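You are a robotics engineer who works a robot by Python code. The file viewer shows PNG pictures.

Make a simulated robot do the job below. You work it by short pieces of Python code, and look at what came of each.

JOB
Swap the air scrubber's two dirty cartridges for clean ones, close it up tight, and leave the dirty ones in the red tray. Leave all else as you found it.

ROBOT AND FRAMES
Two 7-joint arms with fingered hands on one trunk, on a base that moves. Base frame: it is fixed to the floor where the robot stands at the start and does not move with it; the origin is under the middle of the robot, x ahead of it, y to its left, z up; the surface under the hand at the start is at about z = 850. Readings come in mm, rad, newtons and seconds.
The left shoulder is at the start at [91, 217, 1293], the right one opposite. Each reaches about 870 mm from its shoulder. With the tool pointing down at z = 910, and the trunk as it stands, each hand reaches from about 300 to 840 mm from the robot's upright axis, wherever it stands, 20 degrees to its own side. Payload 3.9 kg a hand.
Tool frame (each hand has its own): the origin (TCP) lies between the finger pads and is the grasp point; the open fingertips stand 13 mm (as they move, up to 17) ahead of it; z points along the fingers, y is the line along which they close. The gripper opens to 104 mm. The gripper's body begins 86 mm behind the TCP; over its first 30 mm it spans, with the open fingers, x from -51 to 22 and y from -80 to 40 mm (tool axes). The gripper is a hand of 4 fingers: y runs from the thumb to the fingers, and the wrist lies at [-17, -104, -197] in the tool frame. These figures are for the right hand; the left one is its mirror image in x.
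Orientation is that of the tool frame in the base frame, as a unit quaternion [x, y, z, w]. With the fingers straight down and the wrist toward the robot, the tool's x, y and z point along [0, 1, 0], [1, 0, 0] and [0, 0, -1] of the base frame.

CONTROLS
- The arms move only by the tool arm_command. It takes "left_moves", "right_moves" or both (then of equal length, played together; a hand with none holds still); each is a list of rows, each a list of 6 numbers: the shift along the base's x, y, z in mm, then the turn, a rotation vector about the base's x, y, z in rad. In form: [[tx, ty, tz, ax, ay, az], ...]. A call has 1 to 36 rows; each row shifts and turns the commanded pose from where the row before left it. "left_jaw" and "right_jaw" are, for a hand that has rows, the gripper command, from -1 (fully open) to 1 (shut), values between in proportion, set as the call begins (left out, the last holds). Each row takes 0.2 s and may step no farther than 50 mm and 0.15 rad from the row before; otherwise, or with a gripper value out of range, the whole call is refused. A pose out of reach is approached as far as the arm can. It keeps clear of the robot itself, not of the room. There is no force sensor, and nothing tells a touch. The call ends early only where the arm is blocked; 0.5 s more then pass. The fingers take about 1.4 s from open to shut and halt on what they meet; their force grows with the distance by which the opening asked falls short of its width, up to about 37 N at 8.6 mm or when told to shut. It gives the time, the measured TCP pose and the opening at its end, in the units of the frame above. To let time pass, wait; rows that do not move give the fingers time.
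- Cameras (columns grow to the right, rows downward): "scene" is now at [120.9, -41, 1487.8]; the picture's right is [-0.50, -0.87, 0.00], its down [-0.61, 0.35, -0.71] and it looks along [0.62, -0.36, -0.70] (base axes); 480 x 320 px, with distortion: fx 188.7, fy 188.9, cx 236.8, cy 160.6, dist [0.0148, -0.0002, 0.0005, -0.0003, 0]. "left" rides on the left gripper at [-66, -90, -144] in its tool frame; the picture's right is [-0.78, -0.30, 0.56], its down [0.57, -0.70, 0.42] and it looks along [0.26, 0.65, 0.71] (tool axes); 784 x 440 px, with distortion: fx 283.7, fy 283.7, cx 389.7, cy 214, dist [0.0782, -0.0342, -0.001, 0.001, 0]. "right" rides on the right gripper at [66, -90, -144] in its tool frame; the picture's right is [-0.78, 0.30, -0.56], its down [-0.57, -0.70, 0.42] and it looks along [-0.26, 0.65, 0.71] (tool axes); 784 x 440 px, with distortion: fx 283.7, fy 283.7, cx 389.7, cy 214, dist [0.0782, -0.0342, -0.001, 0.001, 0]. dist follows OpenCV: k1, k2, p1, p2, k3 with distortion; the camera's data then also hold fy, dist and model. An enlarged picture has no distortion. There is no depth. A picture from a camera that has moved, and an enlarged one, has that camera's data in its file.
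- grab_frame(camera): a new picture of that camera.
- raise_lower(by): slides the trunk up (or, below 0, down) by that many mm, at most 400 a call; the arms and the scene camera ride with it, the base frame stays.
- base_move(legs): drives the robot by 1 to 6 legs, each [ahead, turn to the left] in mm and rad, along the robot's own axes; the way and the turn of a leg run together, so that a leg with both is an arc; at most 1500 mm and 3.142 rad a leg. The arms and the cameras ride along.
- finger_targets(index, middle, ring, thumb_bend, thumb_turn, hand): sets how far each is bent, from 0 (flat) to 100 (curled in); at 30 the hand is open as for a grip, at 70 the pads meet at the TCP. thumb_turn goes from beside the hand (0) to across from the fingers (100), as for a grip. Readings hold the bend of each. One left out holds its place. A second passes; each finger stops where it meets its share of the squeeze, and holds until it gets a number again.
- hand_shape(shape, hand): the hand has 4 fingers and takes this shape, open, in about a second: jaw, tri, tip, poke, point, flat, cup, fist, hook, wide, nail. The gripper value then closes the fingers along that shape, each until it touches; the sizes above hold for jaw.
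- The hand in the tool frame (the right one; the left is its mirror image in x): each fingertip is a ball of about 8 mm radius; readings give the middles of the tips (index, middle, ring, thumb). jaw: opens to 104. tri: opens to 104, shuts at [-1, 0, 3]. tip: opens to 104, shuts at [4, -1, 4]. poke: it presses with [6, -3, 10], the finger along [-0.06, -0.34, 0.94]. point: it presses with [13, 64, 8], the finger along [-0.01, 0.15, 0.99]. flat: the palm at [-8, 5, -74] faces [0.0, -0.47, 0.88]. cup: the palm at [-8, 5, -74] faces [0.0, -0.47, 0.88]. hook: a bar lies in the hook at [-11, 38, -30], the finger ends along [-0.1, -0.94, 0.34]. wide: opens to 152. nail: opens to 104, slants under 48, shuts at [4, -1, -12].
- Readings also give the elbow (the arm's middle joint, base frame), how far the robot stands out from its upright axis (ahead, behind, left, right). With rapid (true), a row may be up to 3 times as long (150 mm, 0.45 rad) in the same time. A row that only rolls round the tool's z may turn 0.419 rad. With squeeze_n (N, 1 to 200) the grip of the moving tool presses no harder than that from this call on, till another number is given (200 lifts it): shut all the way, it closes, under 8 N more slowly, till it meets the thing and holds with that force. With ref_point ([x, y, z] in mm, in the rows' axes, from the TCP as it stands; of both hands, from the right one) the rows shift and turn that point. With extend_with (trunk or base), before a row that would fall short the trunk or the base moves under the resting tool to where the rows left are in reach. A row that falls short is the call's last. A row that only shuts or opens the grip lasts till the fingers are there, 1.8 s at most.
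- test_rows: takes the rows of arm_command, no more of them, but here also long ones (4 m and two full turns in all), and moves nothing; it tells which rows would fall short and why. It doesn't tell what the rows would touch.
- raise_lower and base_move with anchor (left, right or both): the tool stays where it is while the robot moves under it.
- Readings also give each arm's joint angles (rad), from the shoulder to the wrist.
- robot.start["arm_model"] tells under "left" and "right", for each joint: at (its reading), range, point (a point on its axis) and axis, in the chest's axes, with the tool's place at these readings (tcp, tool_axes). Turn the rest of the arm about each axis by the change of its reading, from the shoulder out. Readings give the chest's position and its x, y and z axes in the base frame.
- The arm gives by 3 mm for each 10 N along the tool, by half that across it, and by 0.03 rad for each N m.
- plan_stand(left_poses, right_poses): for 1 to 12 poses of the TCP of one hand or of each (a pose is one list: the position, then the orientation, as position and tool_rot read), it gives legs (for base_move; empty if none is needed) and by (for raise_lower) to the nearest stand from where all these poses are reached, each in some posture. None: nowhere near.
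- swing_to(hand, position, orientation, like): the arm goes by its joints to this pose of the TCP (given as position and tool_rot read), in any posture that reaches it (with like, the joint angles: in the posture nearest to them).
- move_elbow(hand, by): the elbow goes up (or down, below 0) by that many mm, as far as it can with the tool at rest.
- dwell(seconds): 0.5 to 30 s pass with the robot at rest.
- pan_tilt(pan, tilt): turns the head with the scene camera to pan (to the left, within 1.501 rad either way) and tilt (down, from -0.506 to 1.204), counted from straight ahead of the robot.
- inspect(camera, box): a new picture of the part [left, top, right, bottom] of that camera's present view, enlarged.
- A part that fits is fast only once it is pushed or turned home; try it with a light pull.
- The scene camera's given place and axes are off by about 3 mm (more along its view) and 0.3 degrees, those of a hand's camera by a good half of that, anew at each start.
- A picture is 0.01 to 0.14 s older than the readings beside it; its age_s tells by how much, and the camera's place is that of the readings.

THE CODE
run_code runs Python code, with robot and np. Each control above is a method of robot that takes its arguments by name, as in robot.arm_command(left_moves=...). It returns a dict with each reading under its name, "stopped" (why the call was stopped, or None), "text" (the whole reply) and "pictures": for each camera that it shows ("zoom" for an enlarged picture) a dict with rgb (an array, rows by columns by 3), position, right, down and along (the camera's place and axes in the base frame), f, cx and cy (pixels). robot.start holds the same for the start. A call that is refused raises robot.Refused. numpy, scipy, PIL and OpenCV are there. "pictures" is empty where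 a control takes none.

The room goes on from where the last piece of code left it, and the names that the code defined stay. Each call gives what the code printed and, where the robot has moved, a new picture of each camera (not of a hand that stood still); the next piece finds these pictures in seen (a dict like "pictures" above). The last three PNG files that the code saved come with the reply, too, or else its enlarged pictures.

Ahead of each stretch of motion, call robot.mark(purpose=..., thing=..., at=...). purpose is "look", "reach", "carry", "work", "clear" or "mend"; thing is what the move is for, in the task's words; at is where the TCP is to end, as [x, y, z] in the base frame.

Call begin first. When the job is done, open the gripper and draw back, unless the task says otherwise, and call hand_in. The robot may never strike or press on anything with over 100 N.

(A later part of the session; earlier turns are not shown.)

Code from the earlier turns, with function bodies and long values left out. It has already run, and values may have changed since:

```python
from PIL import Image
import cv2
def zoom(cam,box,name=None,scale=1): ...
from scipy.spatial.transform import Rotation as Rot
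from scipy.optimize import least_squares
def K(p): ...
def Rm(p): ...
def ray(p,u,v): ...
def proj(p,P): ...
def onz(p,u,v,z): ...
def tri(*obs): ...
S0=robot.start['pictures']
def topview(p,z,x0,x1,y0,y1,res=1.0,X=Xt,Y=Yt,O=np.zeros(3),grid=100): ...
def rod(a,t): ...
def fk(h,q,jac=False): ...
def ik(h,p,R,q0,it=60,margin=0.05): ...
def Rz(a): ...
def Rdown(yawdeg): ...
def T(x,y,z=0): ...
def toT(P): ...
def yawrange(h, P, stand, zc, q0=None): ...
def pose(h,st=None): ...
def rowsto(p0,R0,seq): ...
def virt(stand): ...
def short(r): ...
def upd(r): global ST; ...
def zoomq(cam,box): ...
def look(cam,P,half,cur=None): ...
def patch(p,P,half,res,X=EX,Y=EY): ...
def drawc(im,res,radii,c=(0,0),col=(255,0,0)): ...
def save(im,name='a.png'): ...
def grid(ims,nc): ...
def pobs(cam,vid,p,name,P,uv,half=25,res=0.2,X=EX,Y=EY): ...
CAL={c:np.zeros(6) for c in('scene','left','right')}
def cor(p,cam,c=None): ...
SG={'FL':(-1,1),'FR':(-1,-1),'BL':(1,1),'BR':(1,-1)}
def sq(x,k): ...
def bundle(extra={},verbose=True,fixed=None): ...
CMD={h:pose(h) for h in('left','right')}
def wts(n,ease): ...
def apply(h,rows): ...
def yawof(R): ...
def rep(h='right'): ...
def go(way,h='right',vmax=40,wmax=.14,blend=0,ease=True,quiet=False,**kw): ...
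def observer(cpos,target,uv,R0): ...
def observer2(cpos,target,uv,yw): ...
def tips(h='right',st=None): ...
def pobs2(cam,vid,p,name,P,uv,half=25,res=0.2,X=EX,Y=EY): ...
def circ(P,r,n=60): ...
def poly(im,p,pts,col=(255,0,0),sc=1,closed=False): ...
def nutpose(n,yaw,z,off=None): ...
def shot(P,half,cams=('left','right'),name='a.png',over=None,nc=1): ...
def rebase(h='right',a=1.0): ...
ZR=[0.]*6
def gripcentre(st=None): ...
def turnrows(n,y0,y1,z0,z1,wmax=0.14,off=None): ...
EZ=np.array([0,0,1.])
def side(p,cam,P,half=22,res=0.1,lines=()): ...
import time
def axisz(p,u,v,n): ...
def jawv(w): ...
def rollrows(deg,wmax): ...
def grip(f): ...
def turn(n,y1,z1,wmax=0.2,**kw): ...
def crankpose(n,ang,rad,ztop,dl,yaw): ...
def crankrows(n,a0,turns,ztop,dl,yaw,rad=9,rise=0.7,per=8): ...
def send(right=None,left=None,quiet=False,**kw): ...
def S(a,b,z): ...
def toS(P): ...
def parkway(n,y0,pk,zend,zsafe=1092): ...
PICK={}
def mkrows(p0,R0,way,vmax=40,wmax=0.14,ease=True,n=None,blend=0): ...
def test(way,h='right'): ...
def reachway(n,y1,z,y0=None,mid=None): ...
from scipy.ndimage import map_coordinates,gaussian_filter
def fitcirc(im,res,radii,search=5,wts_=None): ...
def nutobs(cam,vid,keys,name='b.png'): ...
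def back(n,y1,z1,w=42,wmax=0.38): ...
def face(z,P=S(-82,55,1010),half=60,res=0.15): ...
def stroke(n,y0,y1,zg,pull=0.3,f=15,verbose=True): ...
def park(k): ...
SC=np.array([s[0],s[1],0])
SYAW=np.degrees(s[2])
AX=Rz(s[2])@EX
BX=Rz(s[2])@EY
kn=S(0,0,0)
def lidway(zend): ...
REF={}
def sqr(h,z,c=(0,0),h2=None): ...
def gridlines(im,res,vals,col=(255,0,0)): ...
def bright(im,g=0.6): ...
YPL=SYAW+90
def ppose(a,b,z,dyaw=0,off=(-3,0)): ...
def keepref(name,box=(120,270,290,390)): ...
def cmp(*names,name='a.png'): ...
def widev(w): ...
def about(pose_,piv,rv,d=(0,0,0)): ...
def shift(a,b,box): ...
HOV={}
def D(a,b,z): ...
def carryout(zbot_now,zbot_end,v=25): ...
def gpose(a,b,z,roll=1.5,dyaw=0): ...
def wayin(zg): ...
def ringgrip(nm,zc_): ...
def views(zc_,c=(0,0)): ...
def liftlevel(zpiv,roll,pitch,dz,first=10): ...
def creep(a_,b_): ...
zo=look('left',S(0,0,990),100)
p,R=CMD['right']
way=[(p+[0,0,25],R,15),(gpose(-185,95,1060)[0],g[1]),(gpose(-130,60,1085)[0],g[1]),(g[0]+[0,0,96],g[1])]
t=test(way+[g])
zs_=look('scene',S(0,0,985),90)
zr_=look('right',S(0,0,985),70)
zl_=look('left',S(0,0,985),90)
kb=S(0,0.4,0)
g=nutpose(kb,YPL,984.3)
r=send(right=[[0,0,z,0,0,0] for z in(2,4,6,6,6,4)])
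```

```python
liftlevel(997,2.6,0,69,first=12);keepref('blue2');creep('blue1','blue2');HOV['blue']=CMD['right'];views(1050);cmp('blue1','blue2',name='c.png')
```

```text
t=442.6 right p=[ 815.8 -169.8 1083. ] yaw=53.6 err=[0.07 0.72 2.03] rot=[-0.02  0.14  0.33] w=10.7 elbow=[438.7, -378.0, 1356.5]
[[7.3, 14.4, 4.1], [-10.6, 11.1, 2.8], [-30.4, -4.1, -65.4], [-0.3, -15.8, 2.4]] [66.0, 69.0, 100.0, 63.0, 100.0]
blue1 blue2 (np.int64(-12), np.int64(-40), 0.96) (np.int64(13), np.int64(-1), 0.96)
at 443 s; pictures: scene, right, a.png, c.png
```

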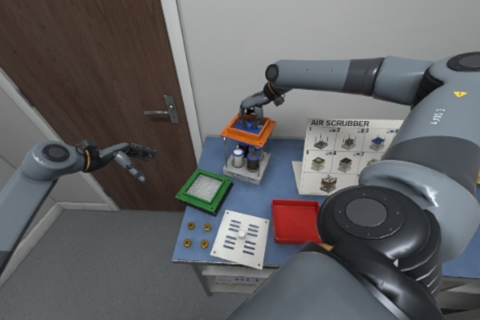

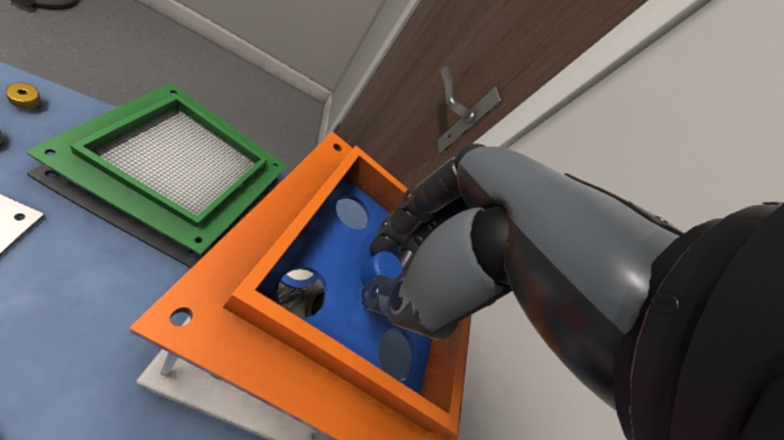

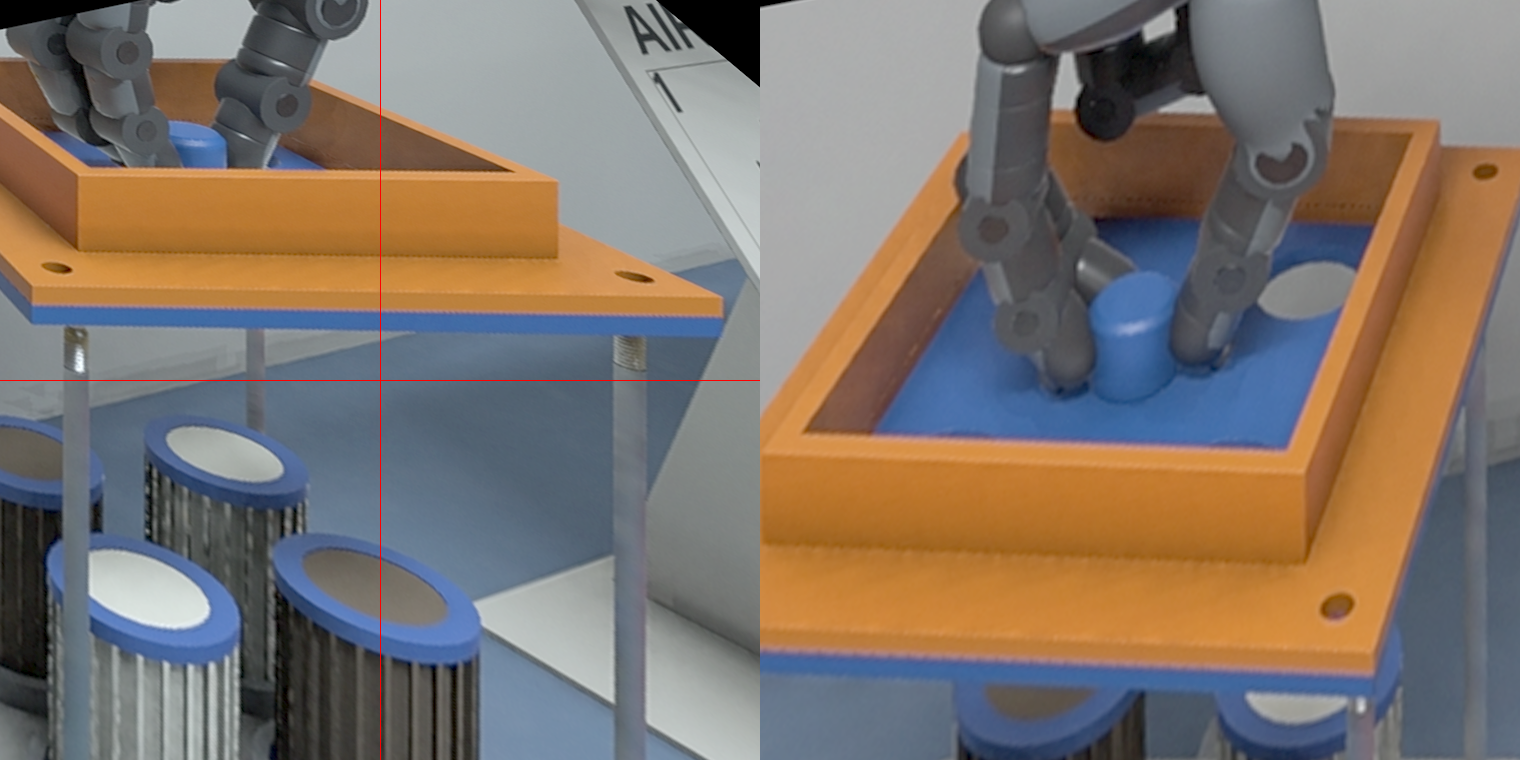

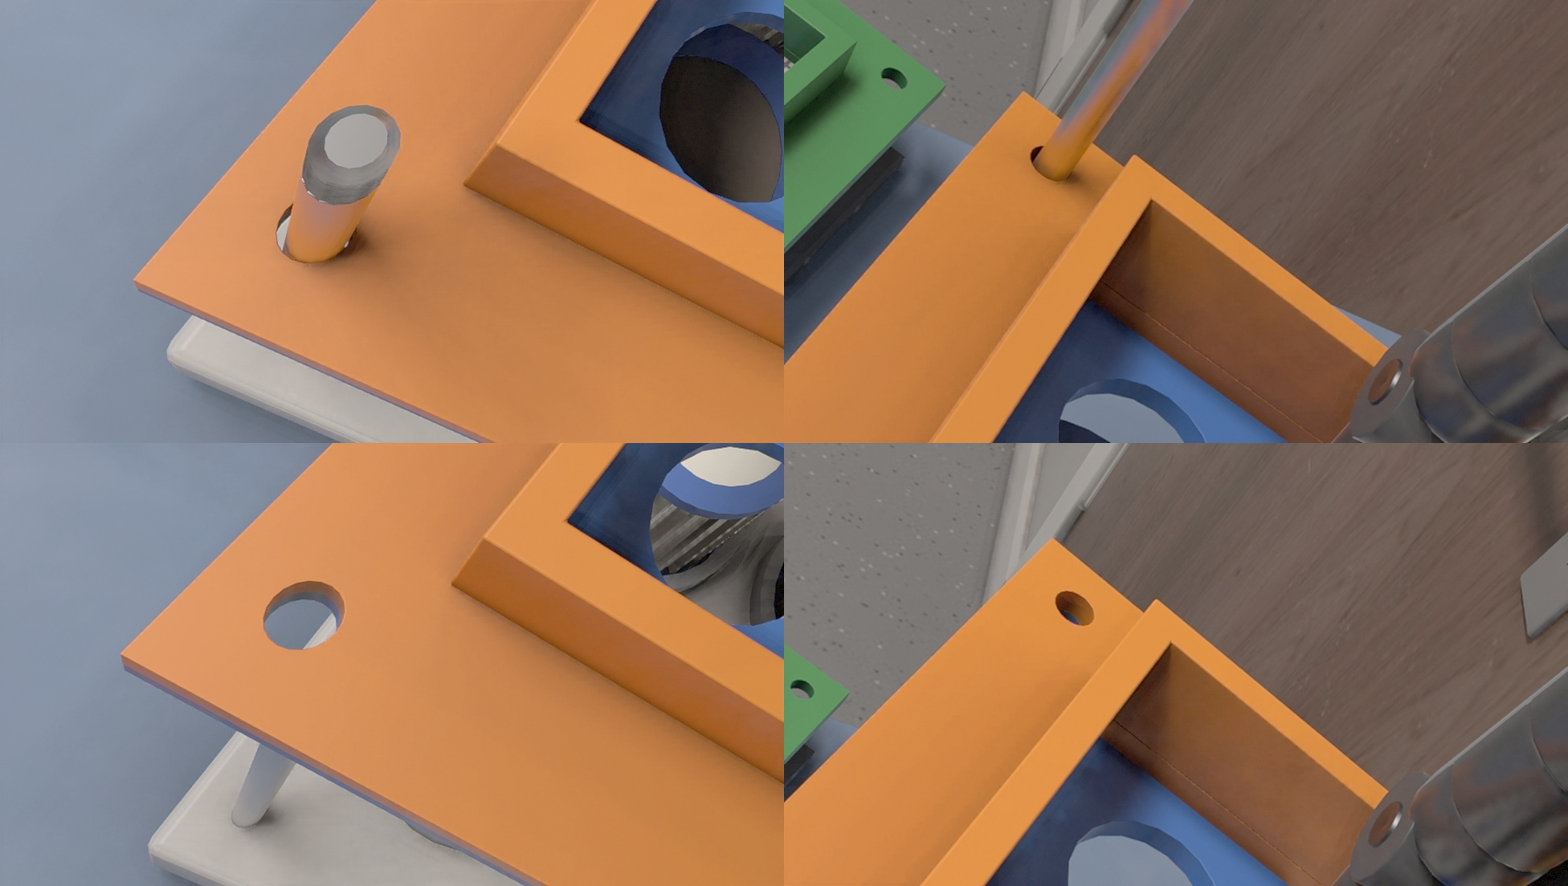

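```python
RS=Rz(np.radians(SYAW));ROD=71.8
PL={'lid':dict(t=4.6,ring=None),'black':dict(t=4.3,ring=28.6),'green':dict(t=4.5,ring=18.3),'blue':dict(t=9.3,ring=30.7)}
def plate_edges(nm):
    m=PL[nm];E=[]
    def square(h,z):
        c=[np.array([a*h,b*h,z]) for a,b in[(-1,-1),(-1,1),(1,1),(1,-1)]];return [(c[i],c[(i+1)%4]) for i in range(4)]
    E+=square(82,m['t'])+square(82,0)
    if m['ring']: E+=square(61,m['ring'])+square(55.7,m['ring'])
    P=[];Tn=[]
    for p,q in E:
        for f in np.linspace(0.03,0.97,24): P.append(p+(q-p)*f);Tn.append((q-p)/np.linalg.norm(q-p))
    for a,b in SG.values():
        for an in np.linspace(0,2*np.pi,12,endpoint=False):
            P.append(np.array([a*ROD+HOLE*np.cos(an),b*ROD+HOLE*np.sin(an),m['t']]));Tn.append(np.array([-np.sin(an),np.cos(an),0]))
    return np.array(P),np.array(Tn)
HOLE=3.75
def ptf(x): return Rot.from_rotvec(np.radians([x[3],x[4],0])).as_matrix()@Rz(np.radians(x[5]))
def p2w(x,P): return (np.atleast_2d(P)@ptf(x).T+np.array(x[:3]))@RS.T+SC
def w2p(x,P): return ((np.atleast_2d(P)-SC)@RS-np.array(x[:3]))@ptf(x)
def hidden(x,nm,Pw,o,eps=0.4):
    m=PL[nm];P=w2p(x,Pw);O=w2p(x,o)[0];d=O-P;hid=np.zeros(len(P),bool)
    bx=[(82,0,m['t'])]+([(61,0,m['ring'])] if m['ring'] else [])
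    for h,z0,z1 in bx:
        lo=np.array([-h,-h,z0])+eps*np.array([1,1,0.1]);hi=np.array([h,h,z1])-eps*np.array([1,1,0.1])
        t0=(lo-P)/d;t1=(hi-P)/d;a=np.minimum(t0,t1).max(1);b=np.maximum(t0,t1).min(1)
        hid|=(b>np.maximum(a,0))&(a<1)
    return hid
def rod_edges(o,zlo):
    P=[];Tn=[]
    for k in SG:
        c=S(SG[k][0]*ROD,SG[k][1]*ROD,0);d=c-o;d[2]=0;nrm=np.cross(EZ,d/np.linalg.norm(d))
        for sg in(-1,1):
            for z in np.linspace(zlo,1046,14): P.append(c+sg*3*nrm+[0,0,z]);Tn.append(EZ)
    return np.array(P),np.array(Tn)
def edgesearch(img,uv,nr,W):
    s_=np.arange(-W-1,W+1.01,0.5);tn=np.c_[-nr[:,1],nr[:,0]];prof=0
    for o in(-2,0,2):
        xy=uv[:,None,:]+s_[None,:,None]*nr[:,None,:]+o*tn[:,None,:]
        prof=prof+np.stack([map_coordinates(img[...,c],[xy[...,1],xy[...,0]],order=1,mode='nearest') for c in range(3)],-1)/3
    g=np.linalg.norm(prof[:,2:]-prof[:,:-2],axis=-1);s_=s_[1:-1]
    sc_=np.sqrt(g)*np.exp(-0.5*(s_/(0.8*W))**2);pk=np.zeros_like(g,bool);pk[:,1:-1]=(g[:,1:-1]>=g[:,:-2])&(g[:,1:-1]>=g[:,2:])
    k=np.clip((sc_*pk).argmax(1),1,len(s_)-2);i=np.arange(len(k));a,b,c=g[i,k-1],g[i,k],g[i,k+1]
    return s_[k]+0.25*np.clip((a-c)/np.minimum(a-2*b+c,-1e-6),-1,1),b
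def fitplate(nm,x0,pics,rods=True,zlo=975,Ws=(2.5,1.5,1.0,0.7),name='a.png',show=True):
    Pm,Tm=plate_edges(nm);x=np.r_[x0,np.zeros(6*len(pics))].astype(float)
    imgs=[gaussian_filter(bright(p['rgb']).astype(float),(0.8,0.8,0)) for p in pics]
    def cam(i,x): return cor(pics[i],pics[i]['cam'],CAL[pics[i]['cam']]+x[6+6*i:12+6*i])
    def pj(q,P):
        c=(P-q['position'])@np.array([q['right'],q['down'],q['along']]).T;return c[:,:2]/c[:,2:]*q['f']+[q['cx'],q['cy']],c[:,2]
    for W in Ws:
        data=[]
        for i in range(len(pics)):
            q=cam(i,x);H,Wd=imgs[i].shape[:2];sets=[('p',Pm,p2w(x,Pm),Tm@ptf(x).T@RS.T)]
            if rods: Pr,Tr=rod_edges(q['position'],zlo);sets.append(('r',Pr,Pr,Tr))
            for kind,P0,Pw,Tw in sets:
                uv,dep=pj(q,Pw);t=pj(q,Pw+0.1*Tw)[0]-uv;t/=np.linalg.norm(t,axis=1)[:,None];nr=np.c_[-t[:,1],t[:,0]]
                ok=(uv[:,0]>4)&(uv[:,0]<Wd-5)&(uv[:,1]>4)&(uv[:,1]<H-5)&(dep>20)&~hidden(x,nm,Pw,q['position'])
                if ok.sum()<2: continue
                ppm=q['f']/np.median(dep[ok]);s_,g=edgesearch(imgs[i],uv[ok],nr[ok],max(2.5,W*ppm));gd=g>2.0
                data.append((i,kind,P0[ok][gd],(uv[ok]+s_[:,None]*nr[ok])[gd],nr[ok][gd],min(ppm,4)*0.3))
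        def f(x):
            r=[];qs=[cam(i,x) for i in range(len(pics))]
            for i,kind,P0,tg,nr,sg in data:
                e=((pj(qs[i],p2w(x,P0) if kind=='p' else P0)[0]-tg)*nr).sum(1)/sg/max(1,W)
                r.append(np.sign(e)*np.sqrt(np.log1p(e*e))*0.6)
            for i in range(len(pics)): r.append(x[6+6*i:12+6*i]/np.array([.5,.5,.5,.002,.002,.002]))
            r.append((x[:6]-x0)/10);return np.concatenate(r)
        x=least_squares(f,x,x_scale=np.r_[np.ones(6),np.tile([1,1,1,.002,.002,.002],len(pics))],max_nfev=25).x
    if show:
        out=[]
        for i in range(len(pics)):
            q=cam(i,x);im=bright(pics[i]['rgb']).copy();Pw=p2w(x,Pm)
            if rods: Pw=np.vstack([Pw,rod_edges(q['position'],zlo)[0]])
            uv,dep=pj(q,Pw)
            for u in uv[~hidden(x,nm,Pw,q['position'])&(dep>20)]:
                if abs(u).max()<3000: cv2.circle(im,(int(u[0]*16),int(u[1]*16)),16,(255,0,0),-1,cv2.LINE_AA,4)
            out.append(im)
        save(grid(out,2),name)
    print(nm,'a,b,z,roll,pitch,yaw',x[:6],'| cams',[np.r_[x[6+6*i:9+6*i],np.degrees(x[9+6*i:12+6*i])].round(1).tolist() for i in range(len(pics))])
    return x[:6]
def platepics(c=(0,0),z=1065):
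    ps=[look('left',S(c[0],c[1],z-15),95),look('scene',S(c[0],c[1],z-15),95)]
    for box in([115,230,330,400],[250,105,470,260]):
        p=zoomq('right',box);p['cam']='right';ps.append(p)
    return ps
pics=platepics()
xb=fitplate('blue',[0,0,1062,1,1,2.5],pics,Ws=(4,3,2,1.2,0.8))
```

```text
blue a,b,z,roll,pitch,yaw [   0.09   -1.66 1062.11    1.03   -0.67    0.27] | cams [[-0.8, 0.2, -0.2, -0.1, 0.2, -0.2], [-0.0, -0.3, 0.0, 0.0, -0.0, 0.1], [-0.2, -0.1, 0.0, -0.0, 0.0, -0.0], [0.2, 0.2, 0.1, 0.0, -0.0, -0.0]]
at 443 s; pictures: a.png
```

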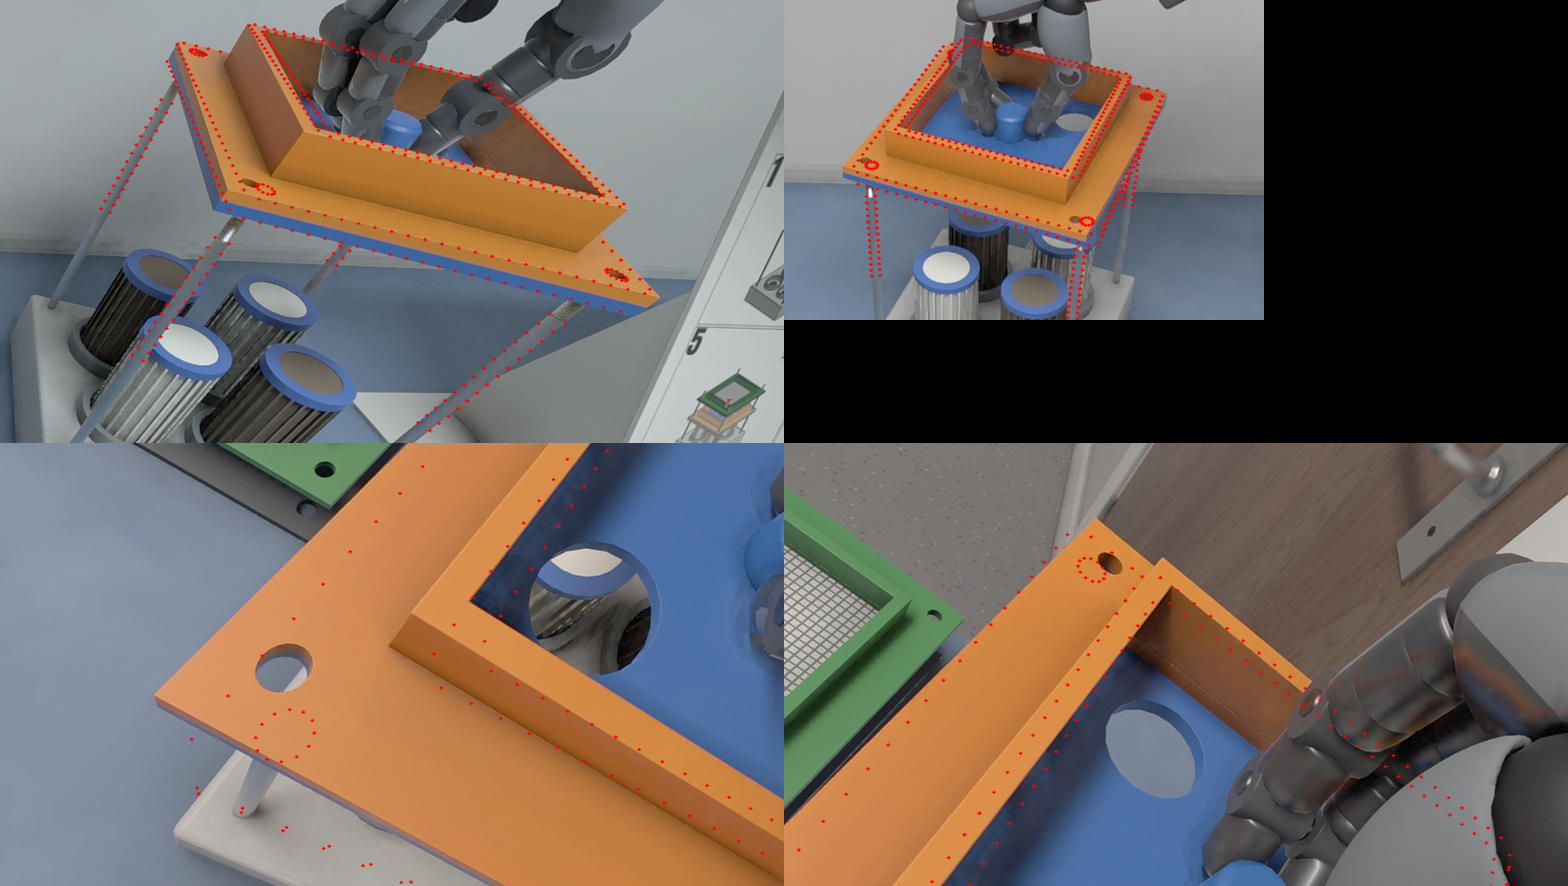

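```python
def coarse(nm,x0,pics,sig=(2.5,2.5,2,1.5,1.5,2.5),seed=0,iters=7,N=350):
    rng=np.random.default_rng(seed);Pm,Tm=plate_edges(nm);x0=np.array(x0,float);pre=[]
    for p in pics:
        q=cor(p,p['cam']);M=np.array([q['right'],q['down'],q['along']]);Pw=p2w(x0,Pm);vis=~hidden(x0,nm,Pw,q['position'])
        c=(Pw-q['position'])@M.T;uv=c[:,:2]/c[:,2:]*q['f']+[q['cx'],q['cy']];H,W=p['rgb'].shape[:2]
        vis&=(uv[:,0]>0)&(uv[:,0]<W)&(uv[:,1]>0)&(uv[:,1]<H)&(c[:,2]>20)
        if vis.sum()<5: continue
        c2=(p2w(x0,Pm+0.1*Tm)-q['position'])@M.T;t=c2[:,:2]/c2[:,2:]*q['f']+[q['cx'],q['cy']]-uv;t/=np.linalg.norm(t,axis=1)[:,None]
        g=gaussian_filter(bright(p['rgb']).astype(np.float32),(1,1,0));gy,gx=np.gradient(g,axis=(0,1));maps=[]
        for k in range(8):
            an=k*np.pi/8;m=np.linalg.norm(gx*np.cos(an)+gy*np.sin(an),axis=-1)-0.7*np.linalg.norm(-gx*np.sin(an)+gy*np.cos(an),axis=-1);maps.append(np.clip(m-0.7,0,5))
        kk=np.round(np.arctan2(t[:,0],-t[:,1])%np.pi/(np.pi/8)).astype(int)%8
        pre.append((q,M,Pm[vis],kk[vis],np.array(maps,np.float32),q['f']/np.median(c[vis,2])))
    mu=x0;cov=np.diag(np.square(sig))
    for it in range(iters):
        bl=[1.8,1.4,1.1,0.9,0.7,0.6,0.5][min(it,6)];X=rng.multivariate_normal(mu,cov,N*(3 if it==0 else 1));sc_=np.zeros(len(X))
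        Rs=np.array([RS@ptf(x) for x in X]);ts=X[:,:3]@RS.T+SC
        for q,M,P,kk,maps,ppm in pre:
            mp=np.array([cv2.GaussianBlur(m,(0,0),max(1,bl*ppm*(1 if q['cam']=='right' else 1.2))) for m in maps])*ppm
            c=(np.einsum('nij,pj->npi',Rs,P)+ts[:,None]-q['position'])@M.T;uv=np.round(c[...,:2]/c[...,2:]*q['f']+[q['cx'],q['cy']]).astype(int)
            sc_+=mp[kk[None],np.clip(uv[...,1],0,mp.shape[1]-1),np.clip(uv[...,0],0,mp.shape[2]-1)].sum(1)
        top=X[np.argsort(-sc_)[:25]];mu=top.mean(0);cov=np.cov(top.T)*1.3+np.eye(6)*0.03
    return mu
t_=time.time();x1=coarse('blue',[0,0,1062,0,0,0],pics);print(x1,time.time()-t_)
xb=fitplate('blue',x1,pics,Ws=(1.8,1.2,0.8))
```

```text
[  -2.52    0.04 1064.38   -0.43   -0.51   -3.08] 4.242419242858887
blue a,b,z,roll,pitch,yaw [  -2.17    0.05 1064.43   -0.19   -0.66   -3.01] | cams [[-0.8, 0.0, -0.6, -0.2, 0.1, -0.2], [-0.0, -0.4, 0.8, -0.0, -0.0, 0.1], [0.1, 0.4, -0.1, 0.1, 0.0, 0.0], [0.3, 0.1, 0.3, -0.0, -0.0, 0.1]]
at 443 s; pictures: a.png
```

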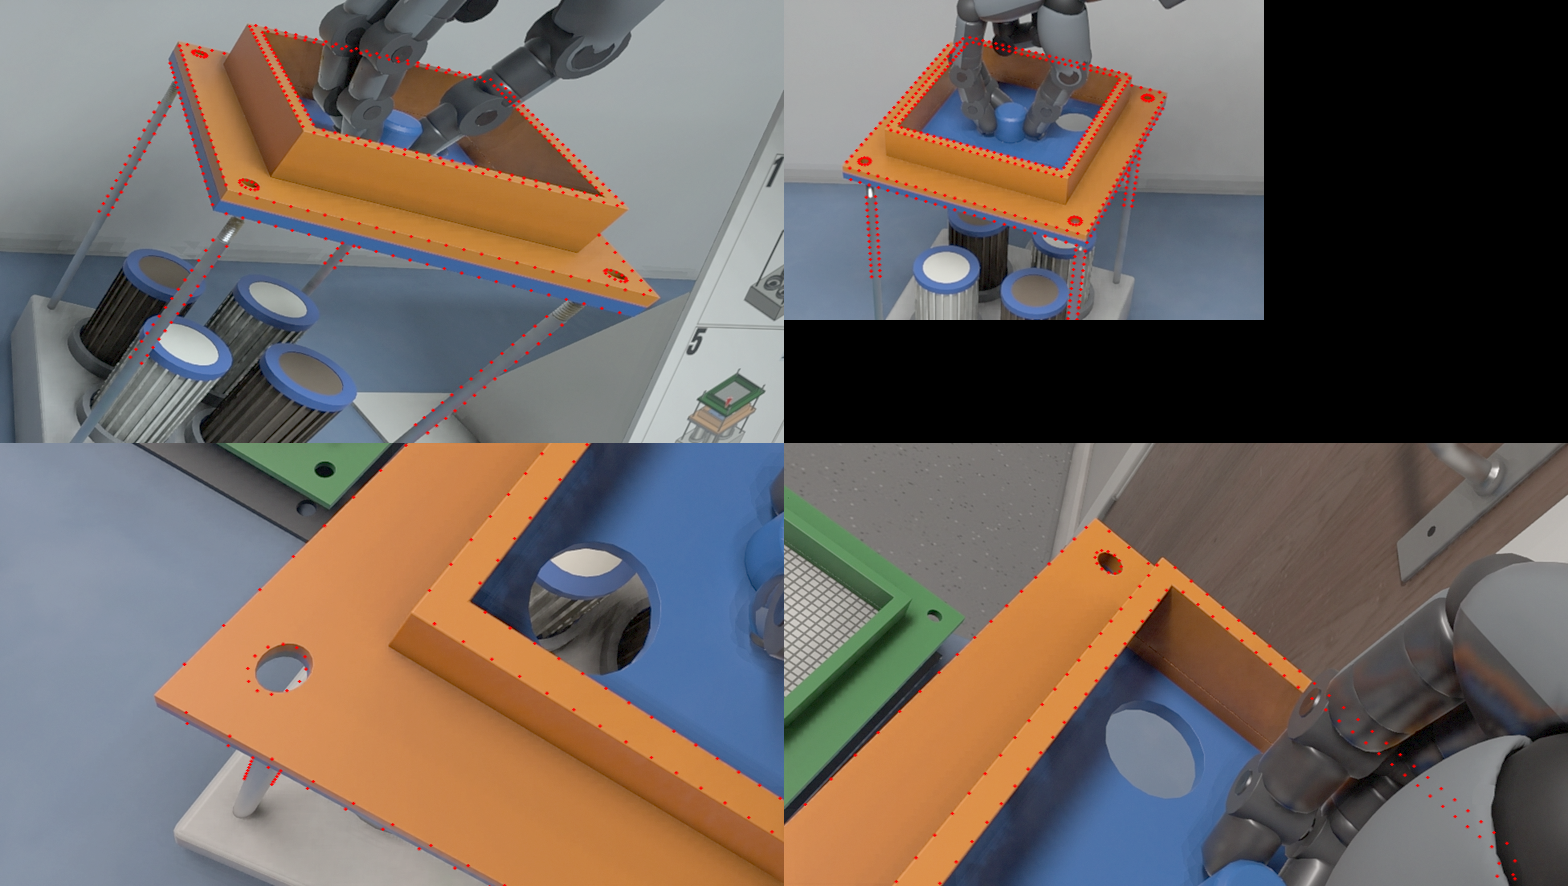

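```python
HOLE=3.55;ROD=71.7
def moveplate(x,xt,pose_=None):
    p,R=pose_ or CMD['right'];Q=RS@ptf(xt)@ptf(x).T@RS.T
    c0=p2w(x,np.zeros(3))[0];c1=p2w(xt,np.zeros(3))[0];return c1+Q@(p-c0),Q@R
def outway(x,zend):
    L=[(0,0,1072,8),(-185,85,1072,25),(-202,102,1027,25),(-198,102,zend+35,25),(-196,102,zend+8,14),(-196,102,zend,5)]
    return [moveplate(x,[a,b,z,0,0,0] if i else [x[0],x[1],z,x[3],x[4],x[5]])+(v,) for i,(a,b,z,v) in enumerate(L)]
way=outway(xb,895.5);t=test(way);print(t);assert 'every' in t
r=go(way,blend=0.8);print(r['right_fingertips'],r['right_bend'])
keepref('blue3');creep('blue2','blue3')
pics=platepics((-196,102),915)
x1=coarse('blue',[-196,102,897,0,0,0],pics);xs=fitplate('blue',x1,pics,rods=False,Ws=(1.8,1.2,0.8))
```

```text
every row is in reach
t=447.1 right p=[721.5  28.2 914.7] yaw=56.7 err=[0.06 1.28 2.69] rot=[ 0.21 -0.13  0.45] w=10.8 elbow=[501.0, -340.1, 1261.4]
[[8.8, 12.9, 3.7], [-10.6, 11.1, 2.8], [-30.4, -4.1, -65.4], [-0.3, -15.8, 2.4]] [66.0, 69.0, 100.0, 63.0, 100.0]
blue2 blue3 (np.int64(-4), np.int64(-10), 0.99) (np.int64(5), np.int64(-2), 0.98)
blue a,b,z,roll,pitch,yaw [-196.58  101.37  897.16   -0.47   -0.14   -0.57] | cams [[0.8, 0.1, -0.1, -0.1, -0.2, -0.2], [-0.2, -0.0, 1.1, 0.1, -0.0, 0.1], [0.1, -0.5, -0.2, -0.0, 0.1, 0.0], [-0.1, -0.4, -0.1, -0.0, -0.0, 0.0]]
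at 447 s; pictures: scene, right, a.png
```

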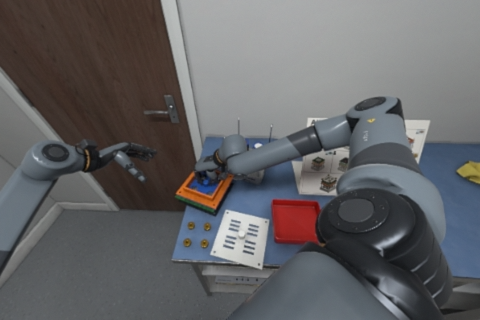

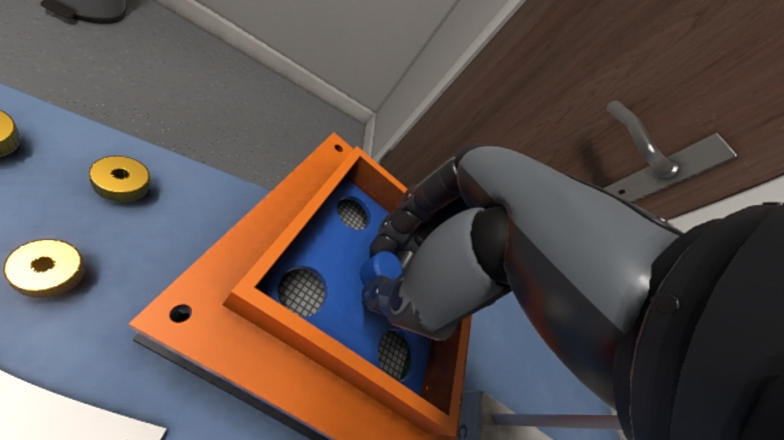

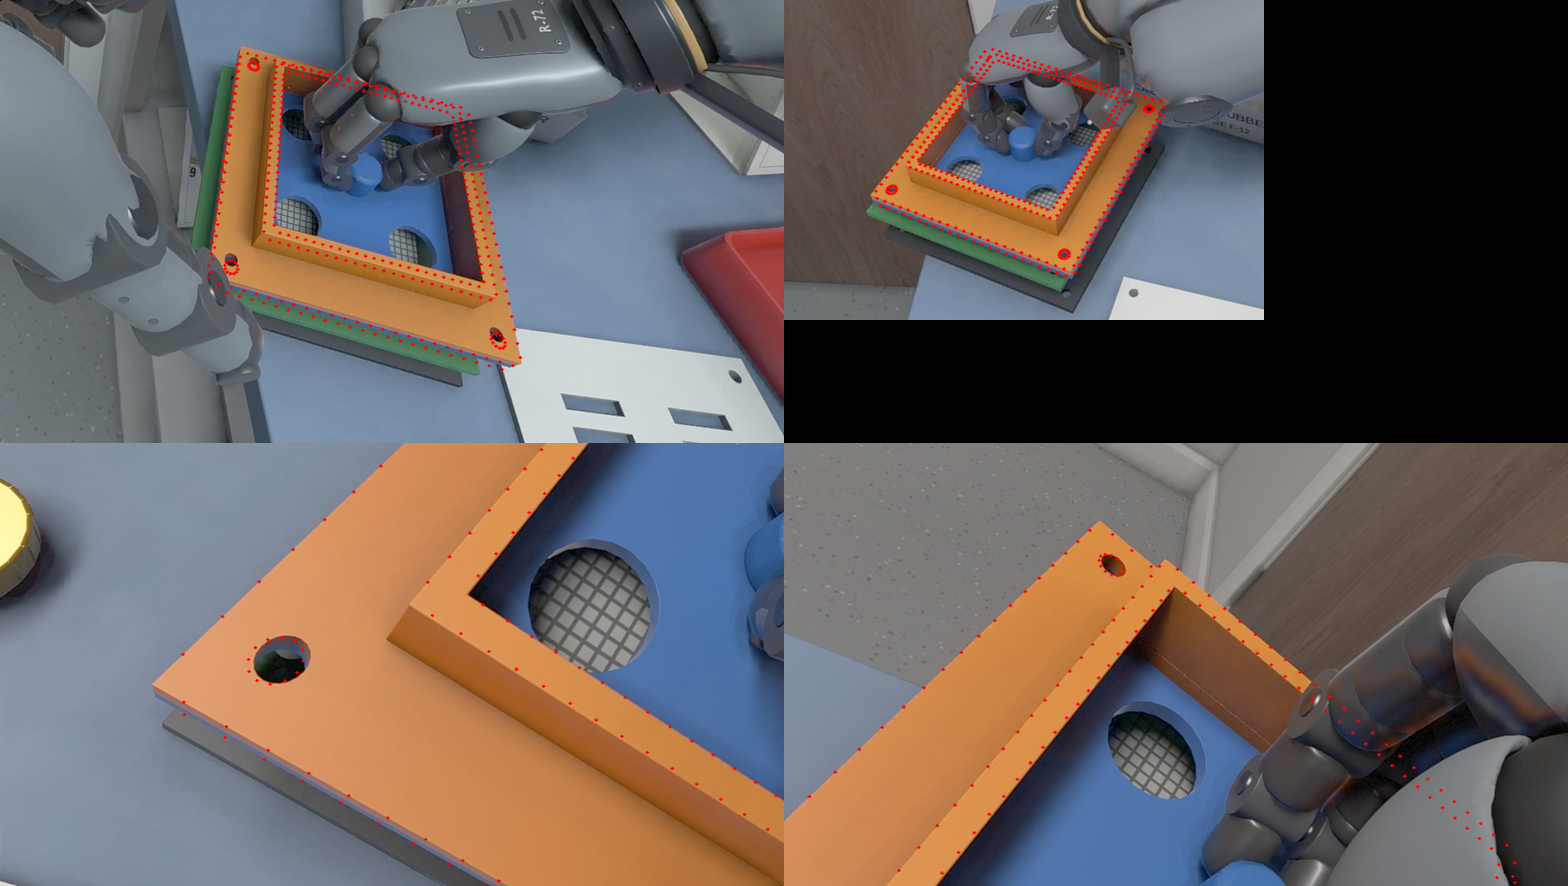

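```python
zl7=look('left',S(0,0,940),75)
ims=[]
for z_,rr in((965.3,[21.5,15]),(901,[22.5,26.5])):
    im=bright(patch(cor(zl7,'left'),S(0,0,z_),75,0.25,X=AX,Y=BX))
    for a,b in SG.values(): im=drawc(im,0.25,rr,c=(34*a,34*b))
    ims.append(im)
save(grid(ims,2))
# clean cartridges from the earlier pictures
print('start scene', [toT(onz(cor(S0['scene'],'scene'),*uv,925)) for uv in[(314,188),(332,184)]])
zz0=zoomq('scene',[250,175,350,260]);save(np.array(Image.fromarray(zz0['rgb']).resize((960,640),Image.LANCZOS)),'b.png')
r0=cor(S0['right'],'right')
print('tray rim',[toT(onz(r0,*uv,880)) for uv in[(96,241),(200,194),(266,264),(178,329)]])
print('c1 top', [ (z_,toT(onz(r0,277,428,z_))) for z_ in(915,925,935)])
print('c1 tri',tri((r0,277,428),(cor(S0['scene'],'scene'),314,188.2)))
```

```text
start scene [array([ 477.82, -378.56,  925.  ]), array([ 479.06, -453.87,  925.  ])]
tray rim [array([488.7 , -17.07, 880.  ]), array([634.87, -18.2 , 880.  ]), array([ 633.58, -185.93,  880.  ]), array([ 484.09, -183.08,  880.  ])]
c1 top [(915, array([ 482.35, -377.92,  915.  ])), (925, array([ 481.27, -375.  ,  925.  ])), (935, array([ 480.19, -372.08,  935.  ]))]
c1 tri (array([ 351.36, -500.15,  921.59]), array([2.47, 2.47]))
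at 447 s; pictures: a.png, b.png
```

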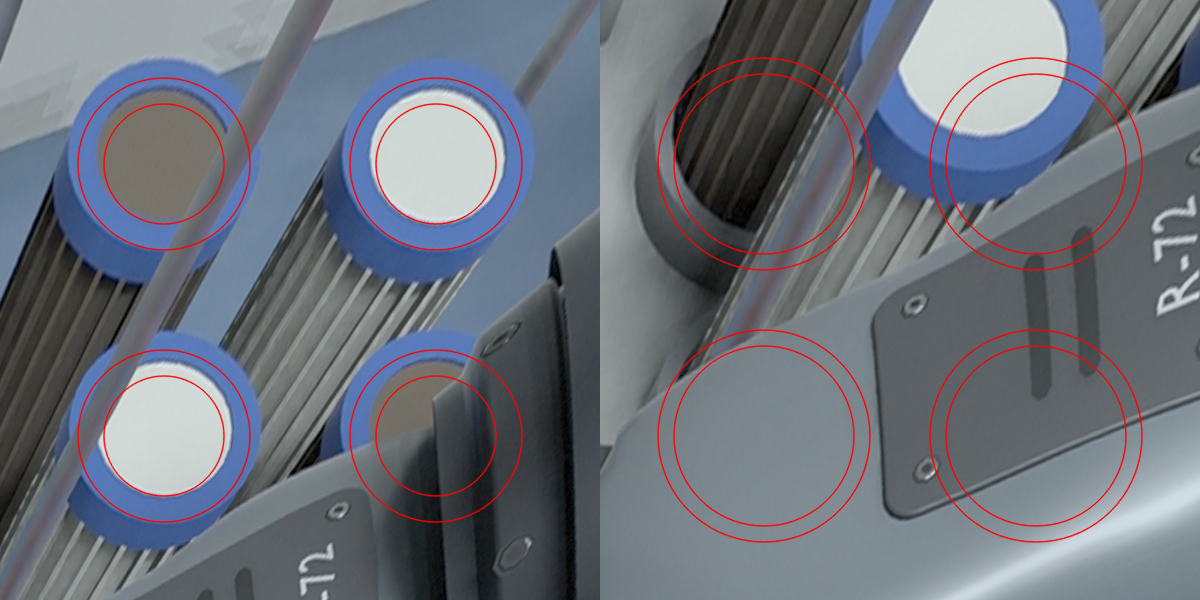

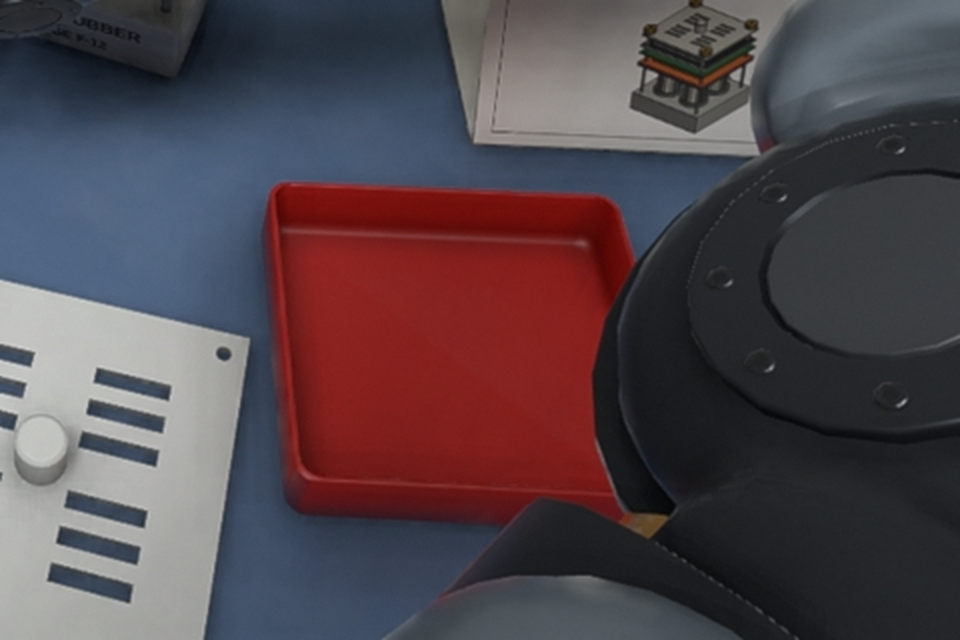

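```python
CART={'FR':S(-34,-34,0),'BL':S(34,34,0)};YC={'FR':SYAW+141,'BL':SYAW-39}
CLEAN={1:T(480,-378),2:T(481,-454)};TRAY={1:T(560,-142),2:T(560,-65)}
def cpose(c,yaw,z): return nutpose(c,yaw,z,np.array([-0.5,0.5,0]))
p0,R0=CMD['right'];y=YC['FR'];c=CART['FR']
wayin1=[(p0+[0,0,30],R0,15),(S(-180,60,1050),Rdown(75)),(S(-130,0,1088),Rdown(92)),(cpose(c,y,1085)[0],Rdown(y)),cpose(c,y,1000)+(22,),cpose(c,y,975)+(12,)]
rest=[cpose(c,y,957),cpose(c,y,1000),cpose(c,y,1125),(T(700,0,1125),Rdown(y+4)),(T(610,-100,1030),Rdown(y+10)),cpose(TRAY[1],y+14,960),cpose(TRAY[1],y+14,917)]
for yc in(118,135,150):
    r2=[cpose(TRAY[1],y+14,965),(T(530,-280,985),Rdown((y+14+yc)/2)),cpose(CLEAN[1],yc,970),cpose(CLEAN[1],yc,917),cpose(CLEAN[1],yc,1010)]
    print(yc,test(wayin1+rest+r2))
```

```text
118 every row is in reach
135 every row is in reach
150 every row is in reach
at 447 s; pictures: scene
```

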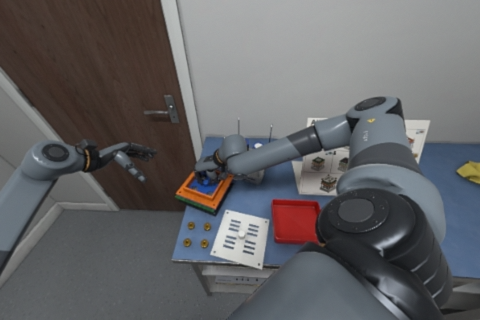

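```python
robot.mark(purpose='clear',thing='blue plate with orange frame',at=[float(x) for x in p0+[0,0,30]])
r=send(right=[ZR],right_jaw=jawv(42),quiet=True);keepref('blue4');PICK['blue']=(CMD['right'],pose('right'))
robot.mark(purpose='reach',thing='dirty cartridge, front right',at=[float(x) for x in cpose(c,y,957)[0]])
r=send(right=[[0,0,10,0,0,0],[0,0,25,0,0,0]],quiet=True)
way=wayin1[1:-1]+[cpose(c,y,984)+(12,)]
r=go(way,blend=0.6,right_jaw=jawv(62));print([toS(t) for t in tips()])
def cartlook(P,cams=('right',),name='a.png',half=40,radii=(24,16.7)):
    ims=[];out={}
    for cm in cams:
        z=look(cm,P,half*0.8);im=patch(cor(z,cm),P,half,0.2);uv=fitcirc(im,0.2,radii,search=7);n_=(im.shape[0]-1)/2
        d=-(np.array(uv)[::-1]-n_)*0.2;out[cm]=np.array(P)+[d[0],d[1],0];print(cm,d)
        ims.append(drawc(bright(im),0.2,radii,c=d))
    save(grid(ims,3),name);return out
o=cartlook(c+[0,0,965.5],('right','left','scene'))
save(bright(look('left',c+[0,0,1000],80)['rgb']),'b.png')
```

```text
t=453.1 right p=[ 771.4 -176.2  983.7] yaw=104.3 err=[ 2.46  1.51 -0.3 ] rot=[-0.24  0.09 -0.06] w=63.8 elbow=[491.6, -347.5, 1303.8]
[array([-69.24, -15.78, 979.58]), array([-55.91,   0.97, 979.83]), array([  -8.23,  -12.94, 1037.75]), array([ -2.14, -57.35, 980.45])]
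right [0.1  0.25]
left [ 1.4 -0.6]
scene [-0.75  0.5 ]
at 453 s; pictures: scene, right, a.png, b.png
```

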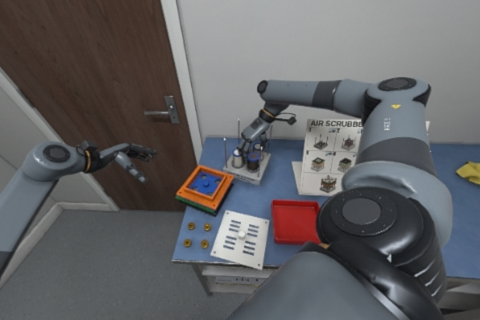

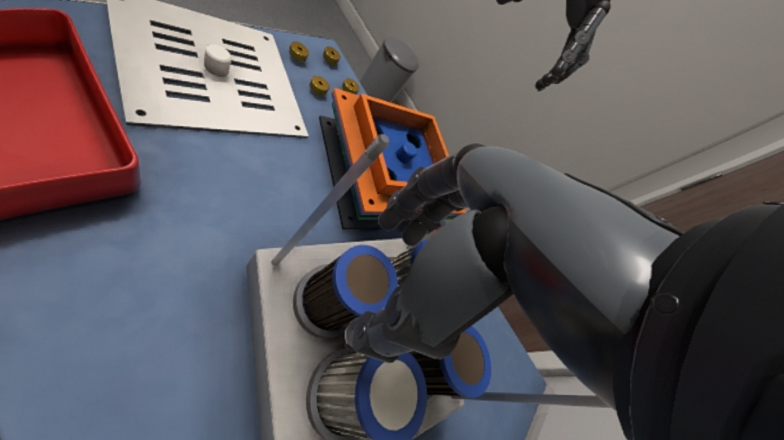

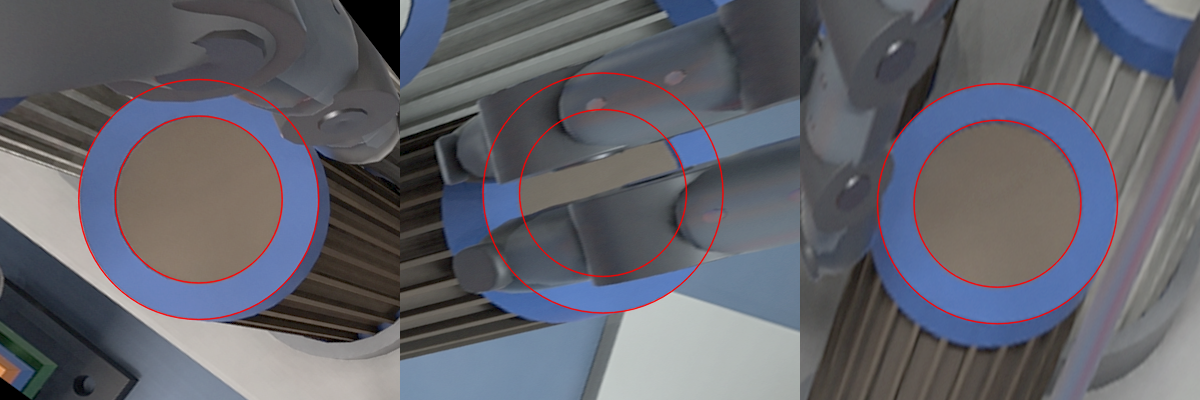

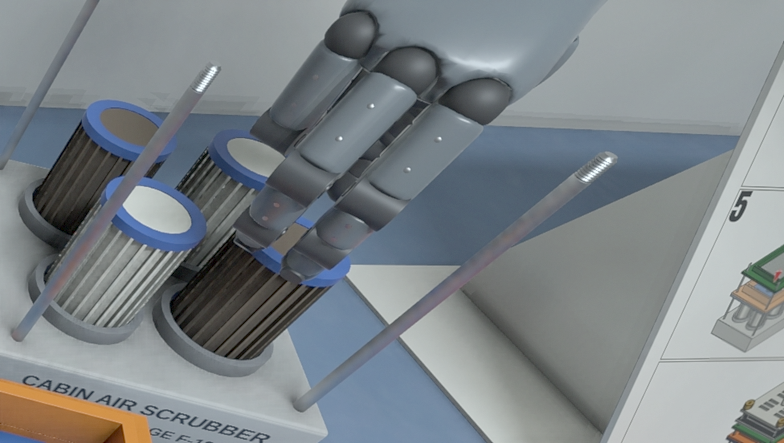

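```python
rebase(a=0.8)
r=go([cpose(c,y,957.5)],vmax=9)
r=send(right=[ZR]*3,right_jaw=1,squeeze_n=16);print(gripcentre())
def cartref(nm): keepref(nm,box=(290,200,450,320))
cartref('c0')
robot.mark(purpose='carry',thing='dirty cartridge, front right',at=[float(x) for x in cpose(TRAY[1],y+14,917)[0]])
r=send(right=[[0,0,z,0,0,0] for z in(2,4,6,6)]);print(gripcentre());cartref('c1')
save(grid([bright(REF[k]['zoom']['rgb']) for k in('c0','c1')],2))
save(bright(look('left',c+[0,0,935],60)['rgb']),'b.png')
```

```text
t=454.5 right p=[ 767.3 -179.4  959.6] yaw=104.6 err=[-1.64 -1.69  2.1 ] rot=[0.34 0.04 0.28] w=63.8 elbow=[496.3, -342.4, 1302.4]
t=456.7 right p=[ 766.9 -179.3  959.9] yaw=104.6 err=[-2.04 -1.59  2.4 ] rot=[0.34 0.04 0.28] w=38.9 elbow=[498.3, -344.3, 1295.6]
(array([-0.38, -1.73]), np.float64(29.27525160092747), array([3.5, 4. , 3.5]))
t=458.0 right p=[ 767.5 -179.1  977.8] yaw=104.6 err=[-1.44 -1.39  2.3 ] rot=[ 0.13 -0.1   0.28] w=38.5 elbow=[494.0, -344.7, 1305.9]
(array([-0.38, -1.73]), np.float64(29.27525160092747), array([3.5, 4. , 3.5]))
at 458 s; pictures: scene, right, a.png, b.png
```

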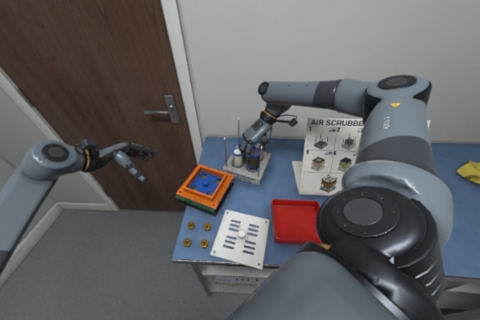

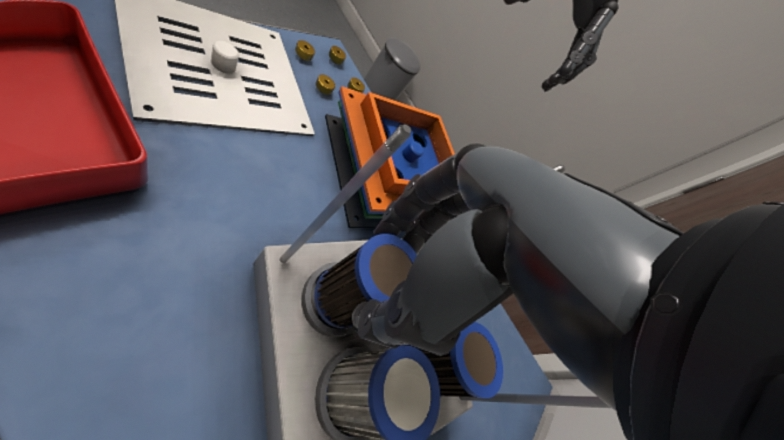

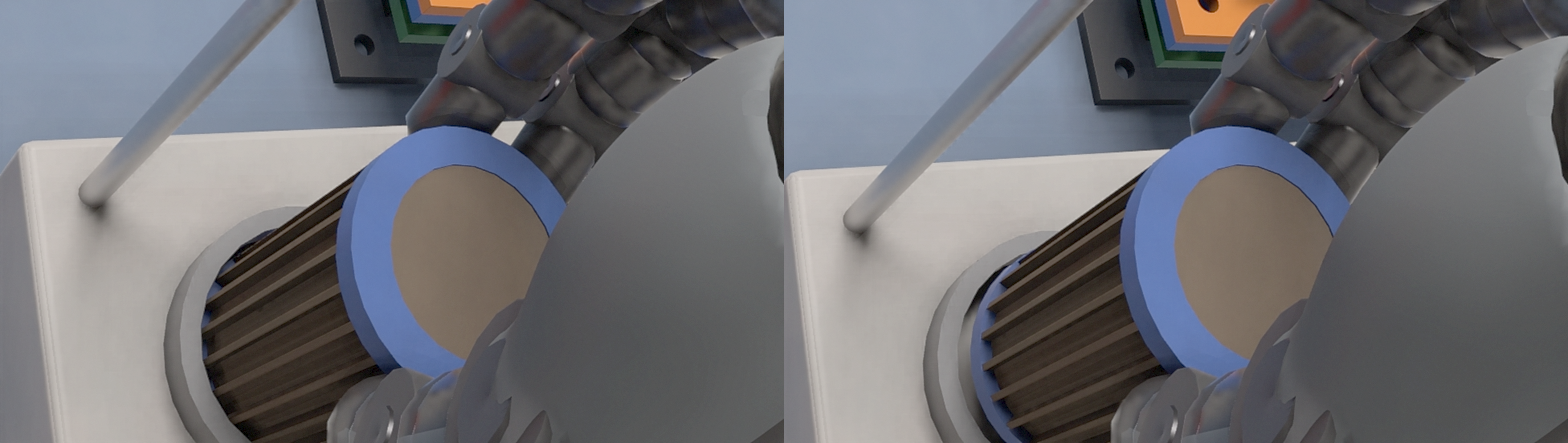

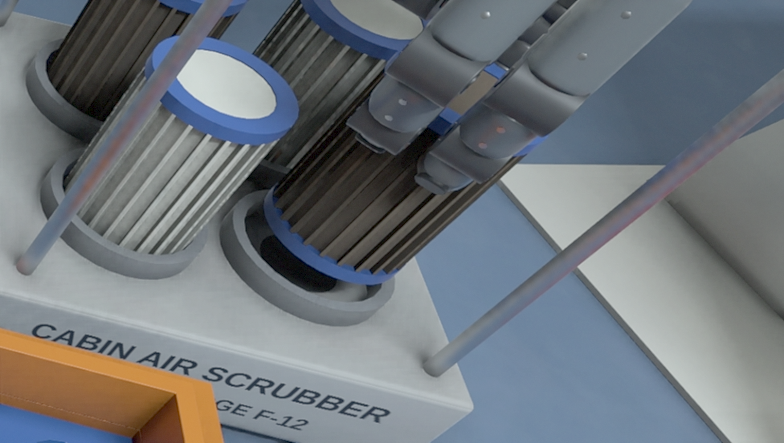

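```python
rebase(a=0.5)
p0=CMD['right'][0]
way=[(np.r_[p0[:2],1040],Rdown(y),25),(np.r_[p0[:2],1130],Rdown(y),30),(T(690,5,1128),Rdown(y+4)),(T(600,-105,1030),Rdown(y+10)),cpose(TRAY[1],y+14,955),cpose(TRAY[1],y+14,928)+(18,),cpose(TRAY[1],y+14,917)+(6,)]
t=test(way);print(t);assert 'every' in t
r=go(way,blend=0.7);print(gripcentre());cartref('c2')
zs_=look('scene',TRAY[1]+[0,0,880],70);zl_=look('left',TRAY[1]+[0,0,875],55)
save(grid([bright(REF['c2']['zoom']['rgb']),bright(zs_['rgb'])]+([bright(zl_['rgb'])] if zl_ else []),2))
zl8=look('left',S(0,0,915),75);zs8=look('scene',S(0,0,915),75)
ims=[drawc(bright(patch(cor(z,cm),S(-34,-34,903),40,0.15,X=AX,Y=BX)),0.15,[26,30]) for z,cm in((zl8,'left'),(zs8,'scene'))]
save(grid(ims+[side(zl8,'left',S(-34,-34,900),half=40,res=0.15,lines=[0])],3),'b.png')
```

```text
every row is in reach
t=462.3 right p=[ 494.7 -296.9  917.2] yaw=117.9 err=[-0.67  0.71  0.2 ] rot=[ 0.06  0.25 -0.4 ] w=38.5 elbow=[347.8, -403.0, 1392.9]
(array([-0.38, -1.73]), np.float64(29.27525160092747), array([3.5, 4. , 3.5]))
at 462 s; pictures: scene, right, a.png, b.png
```

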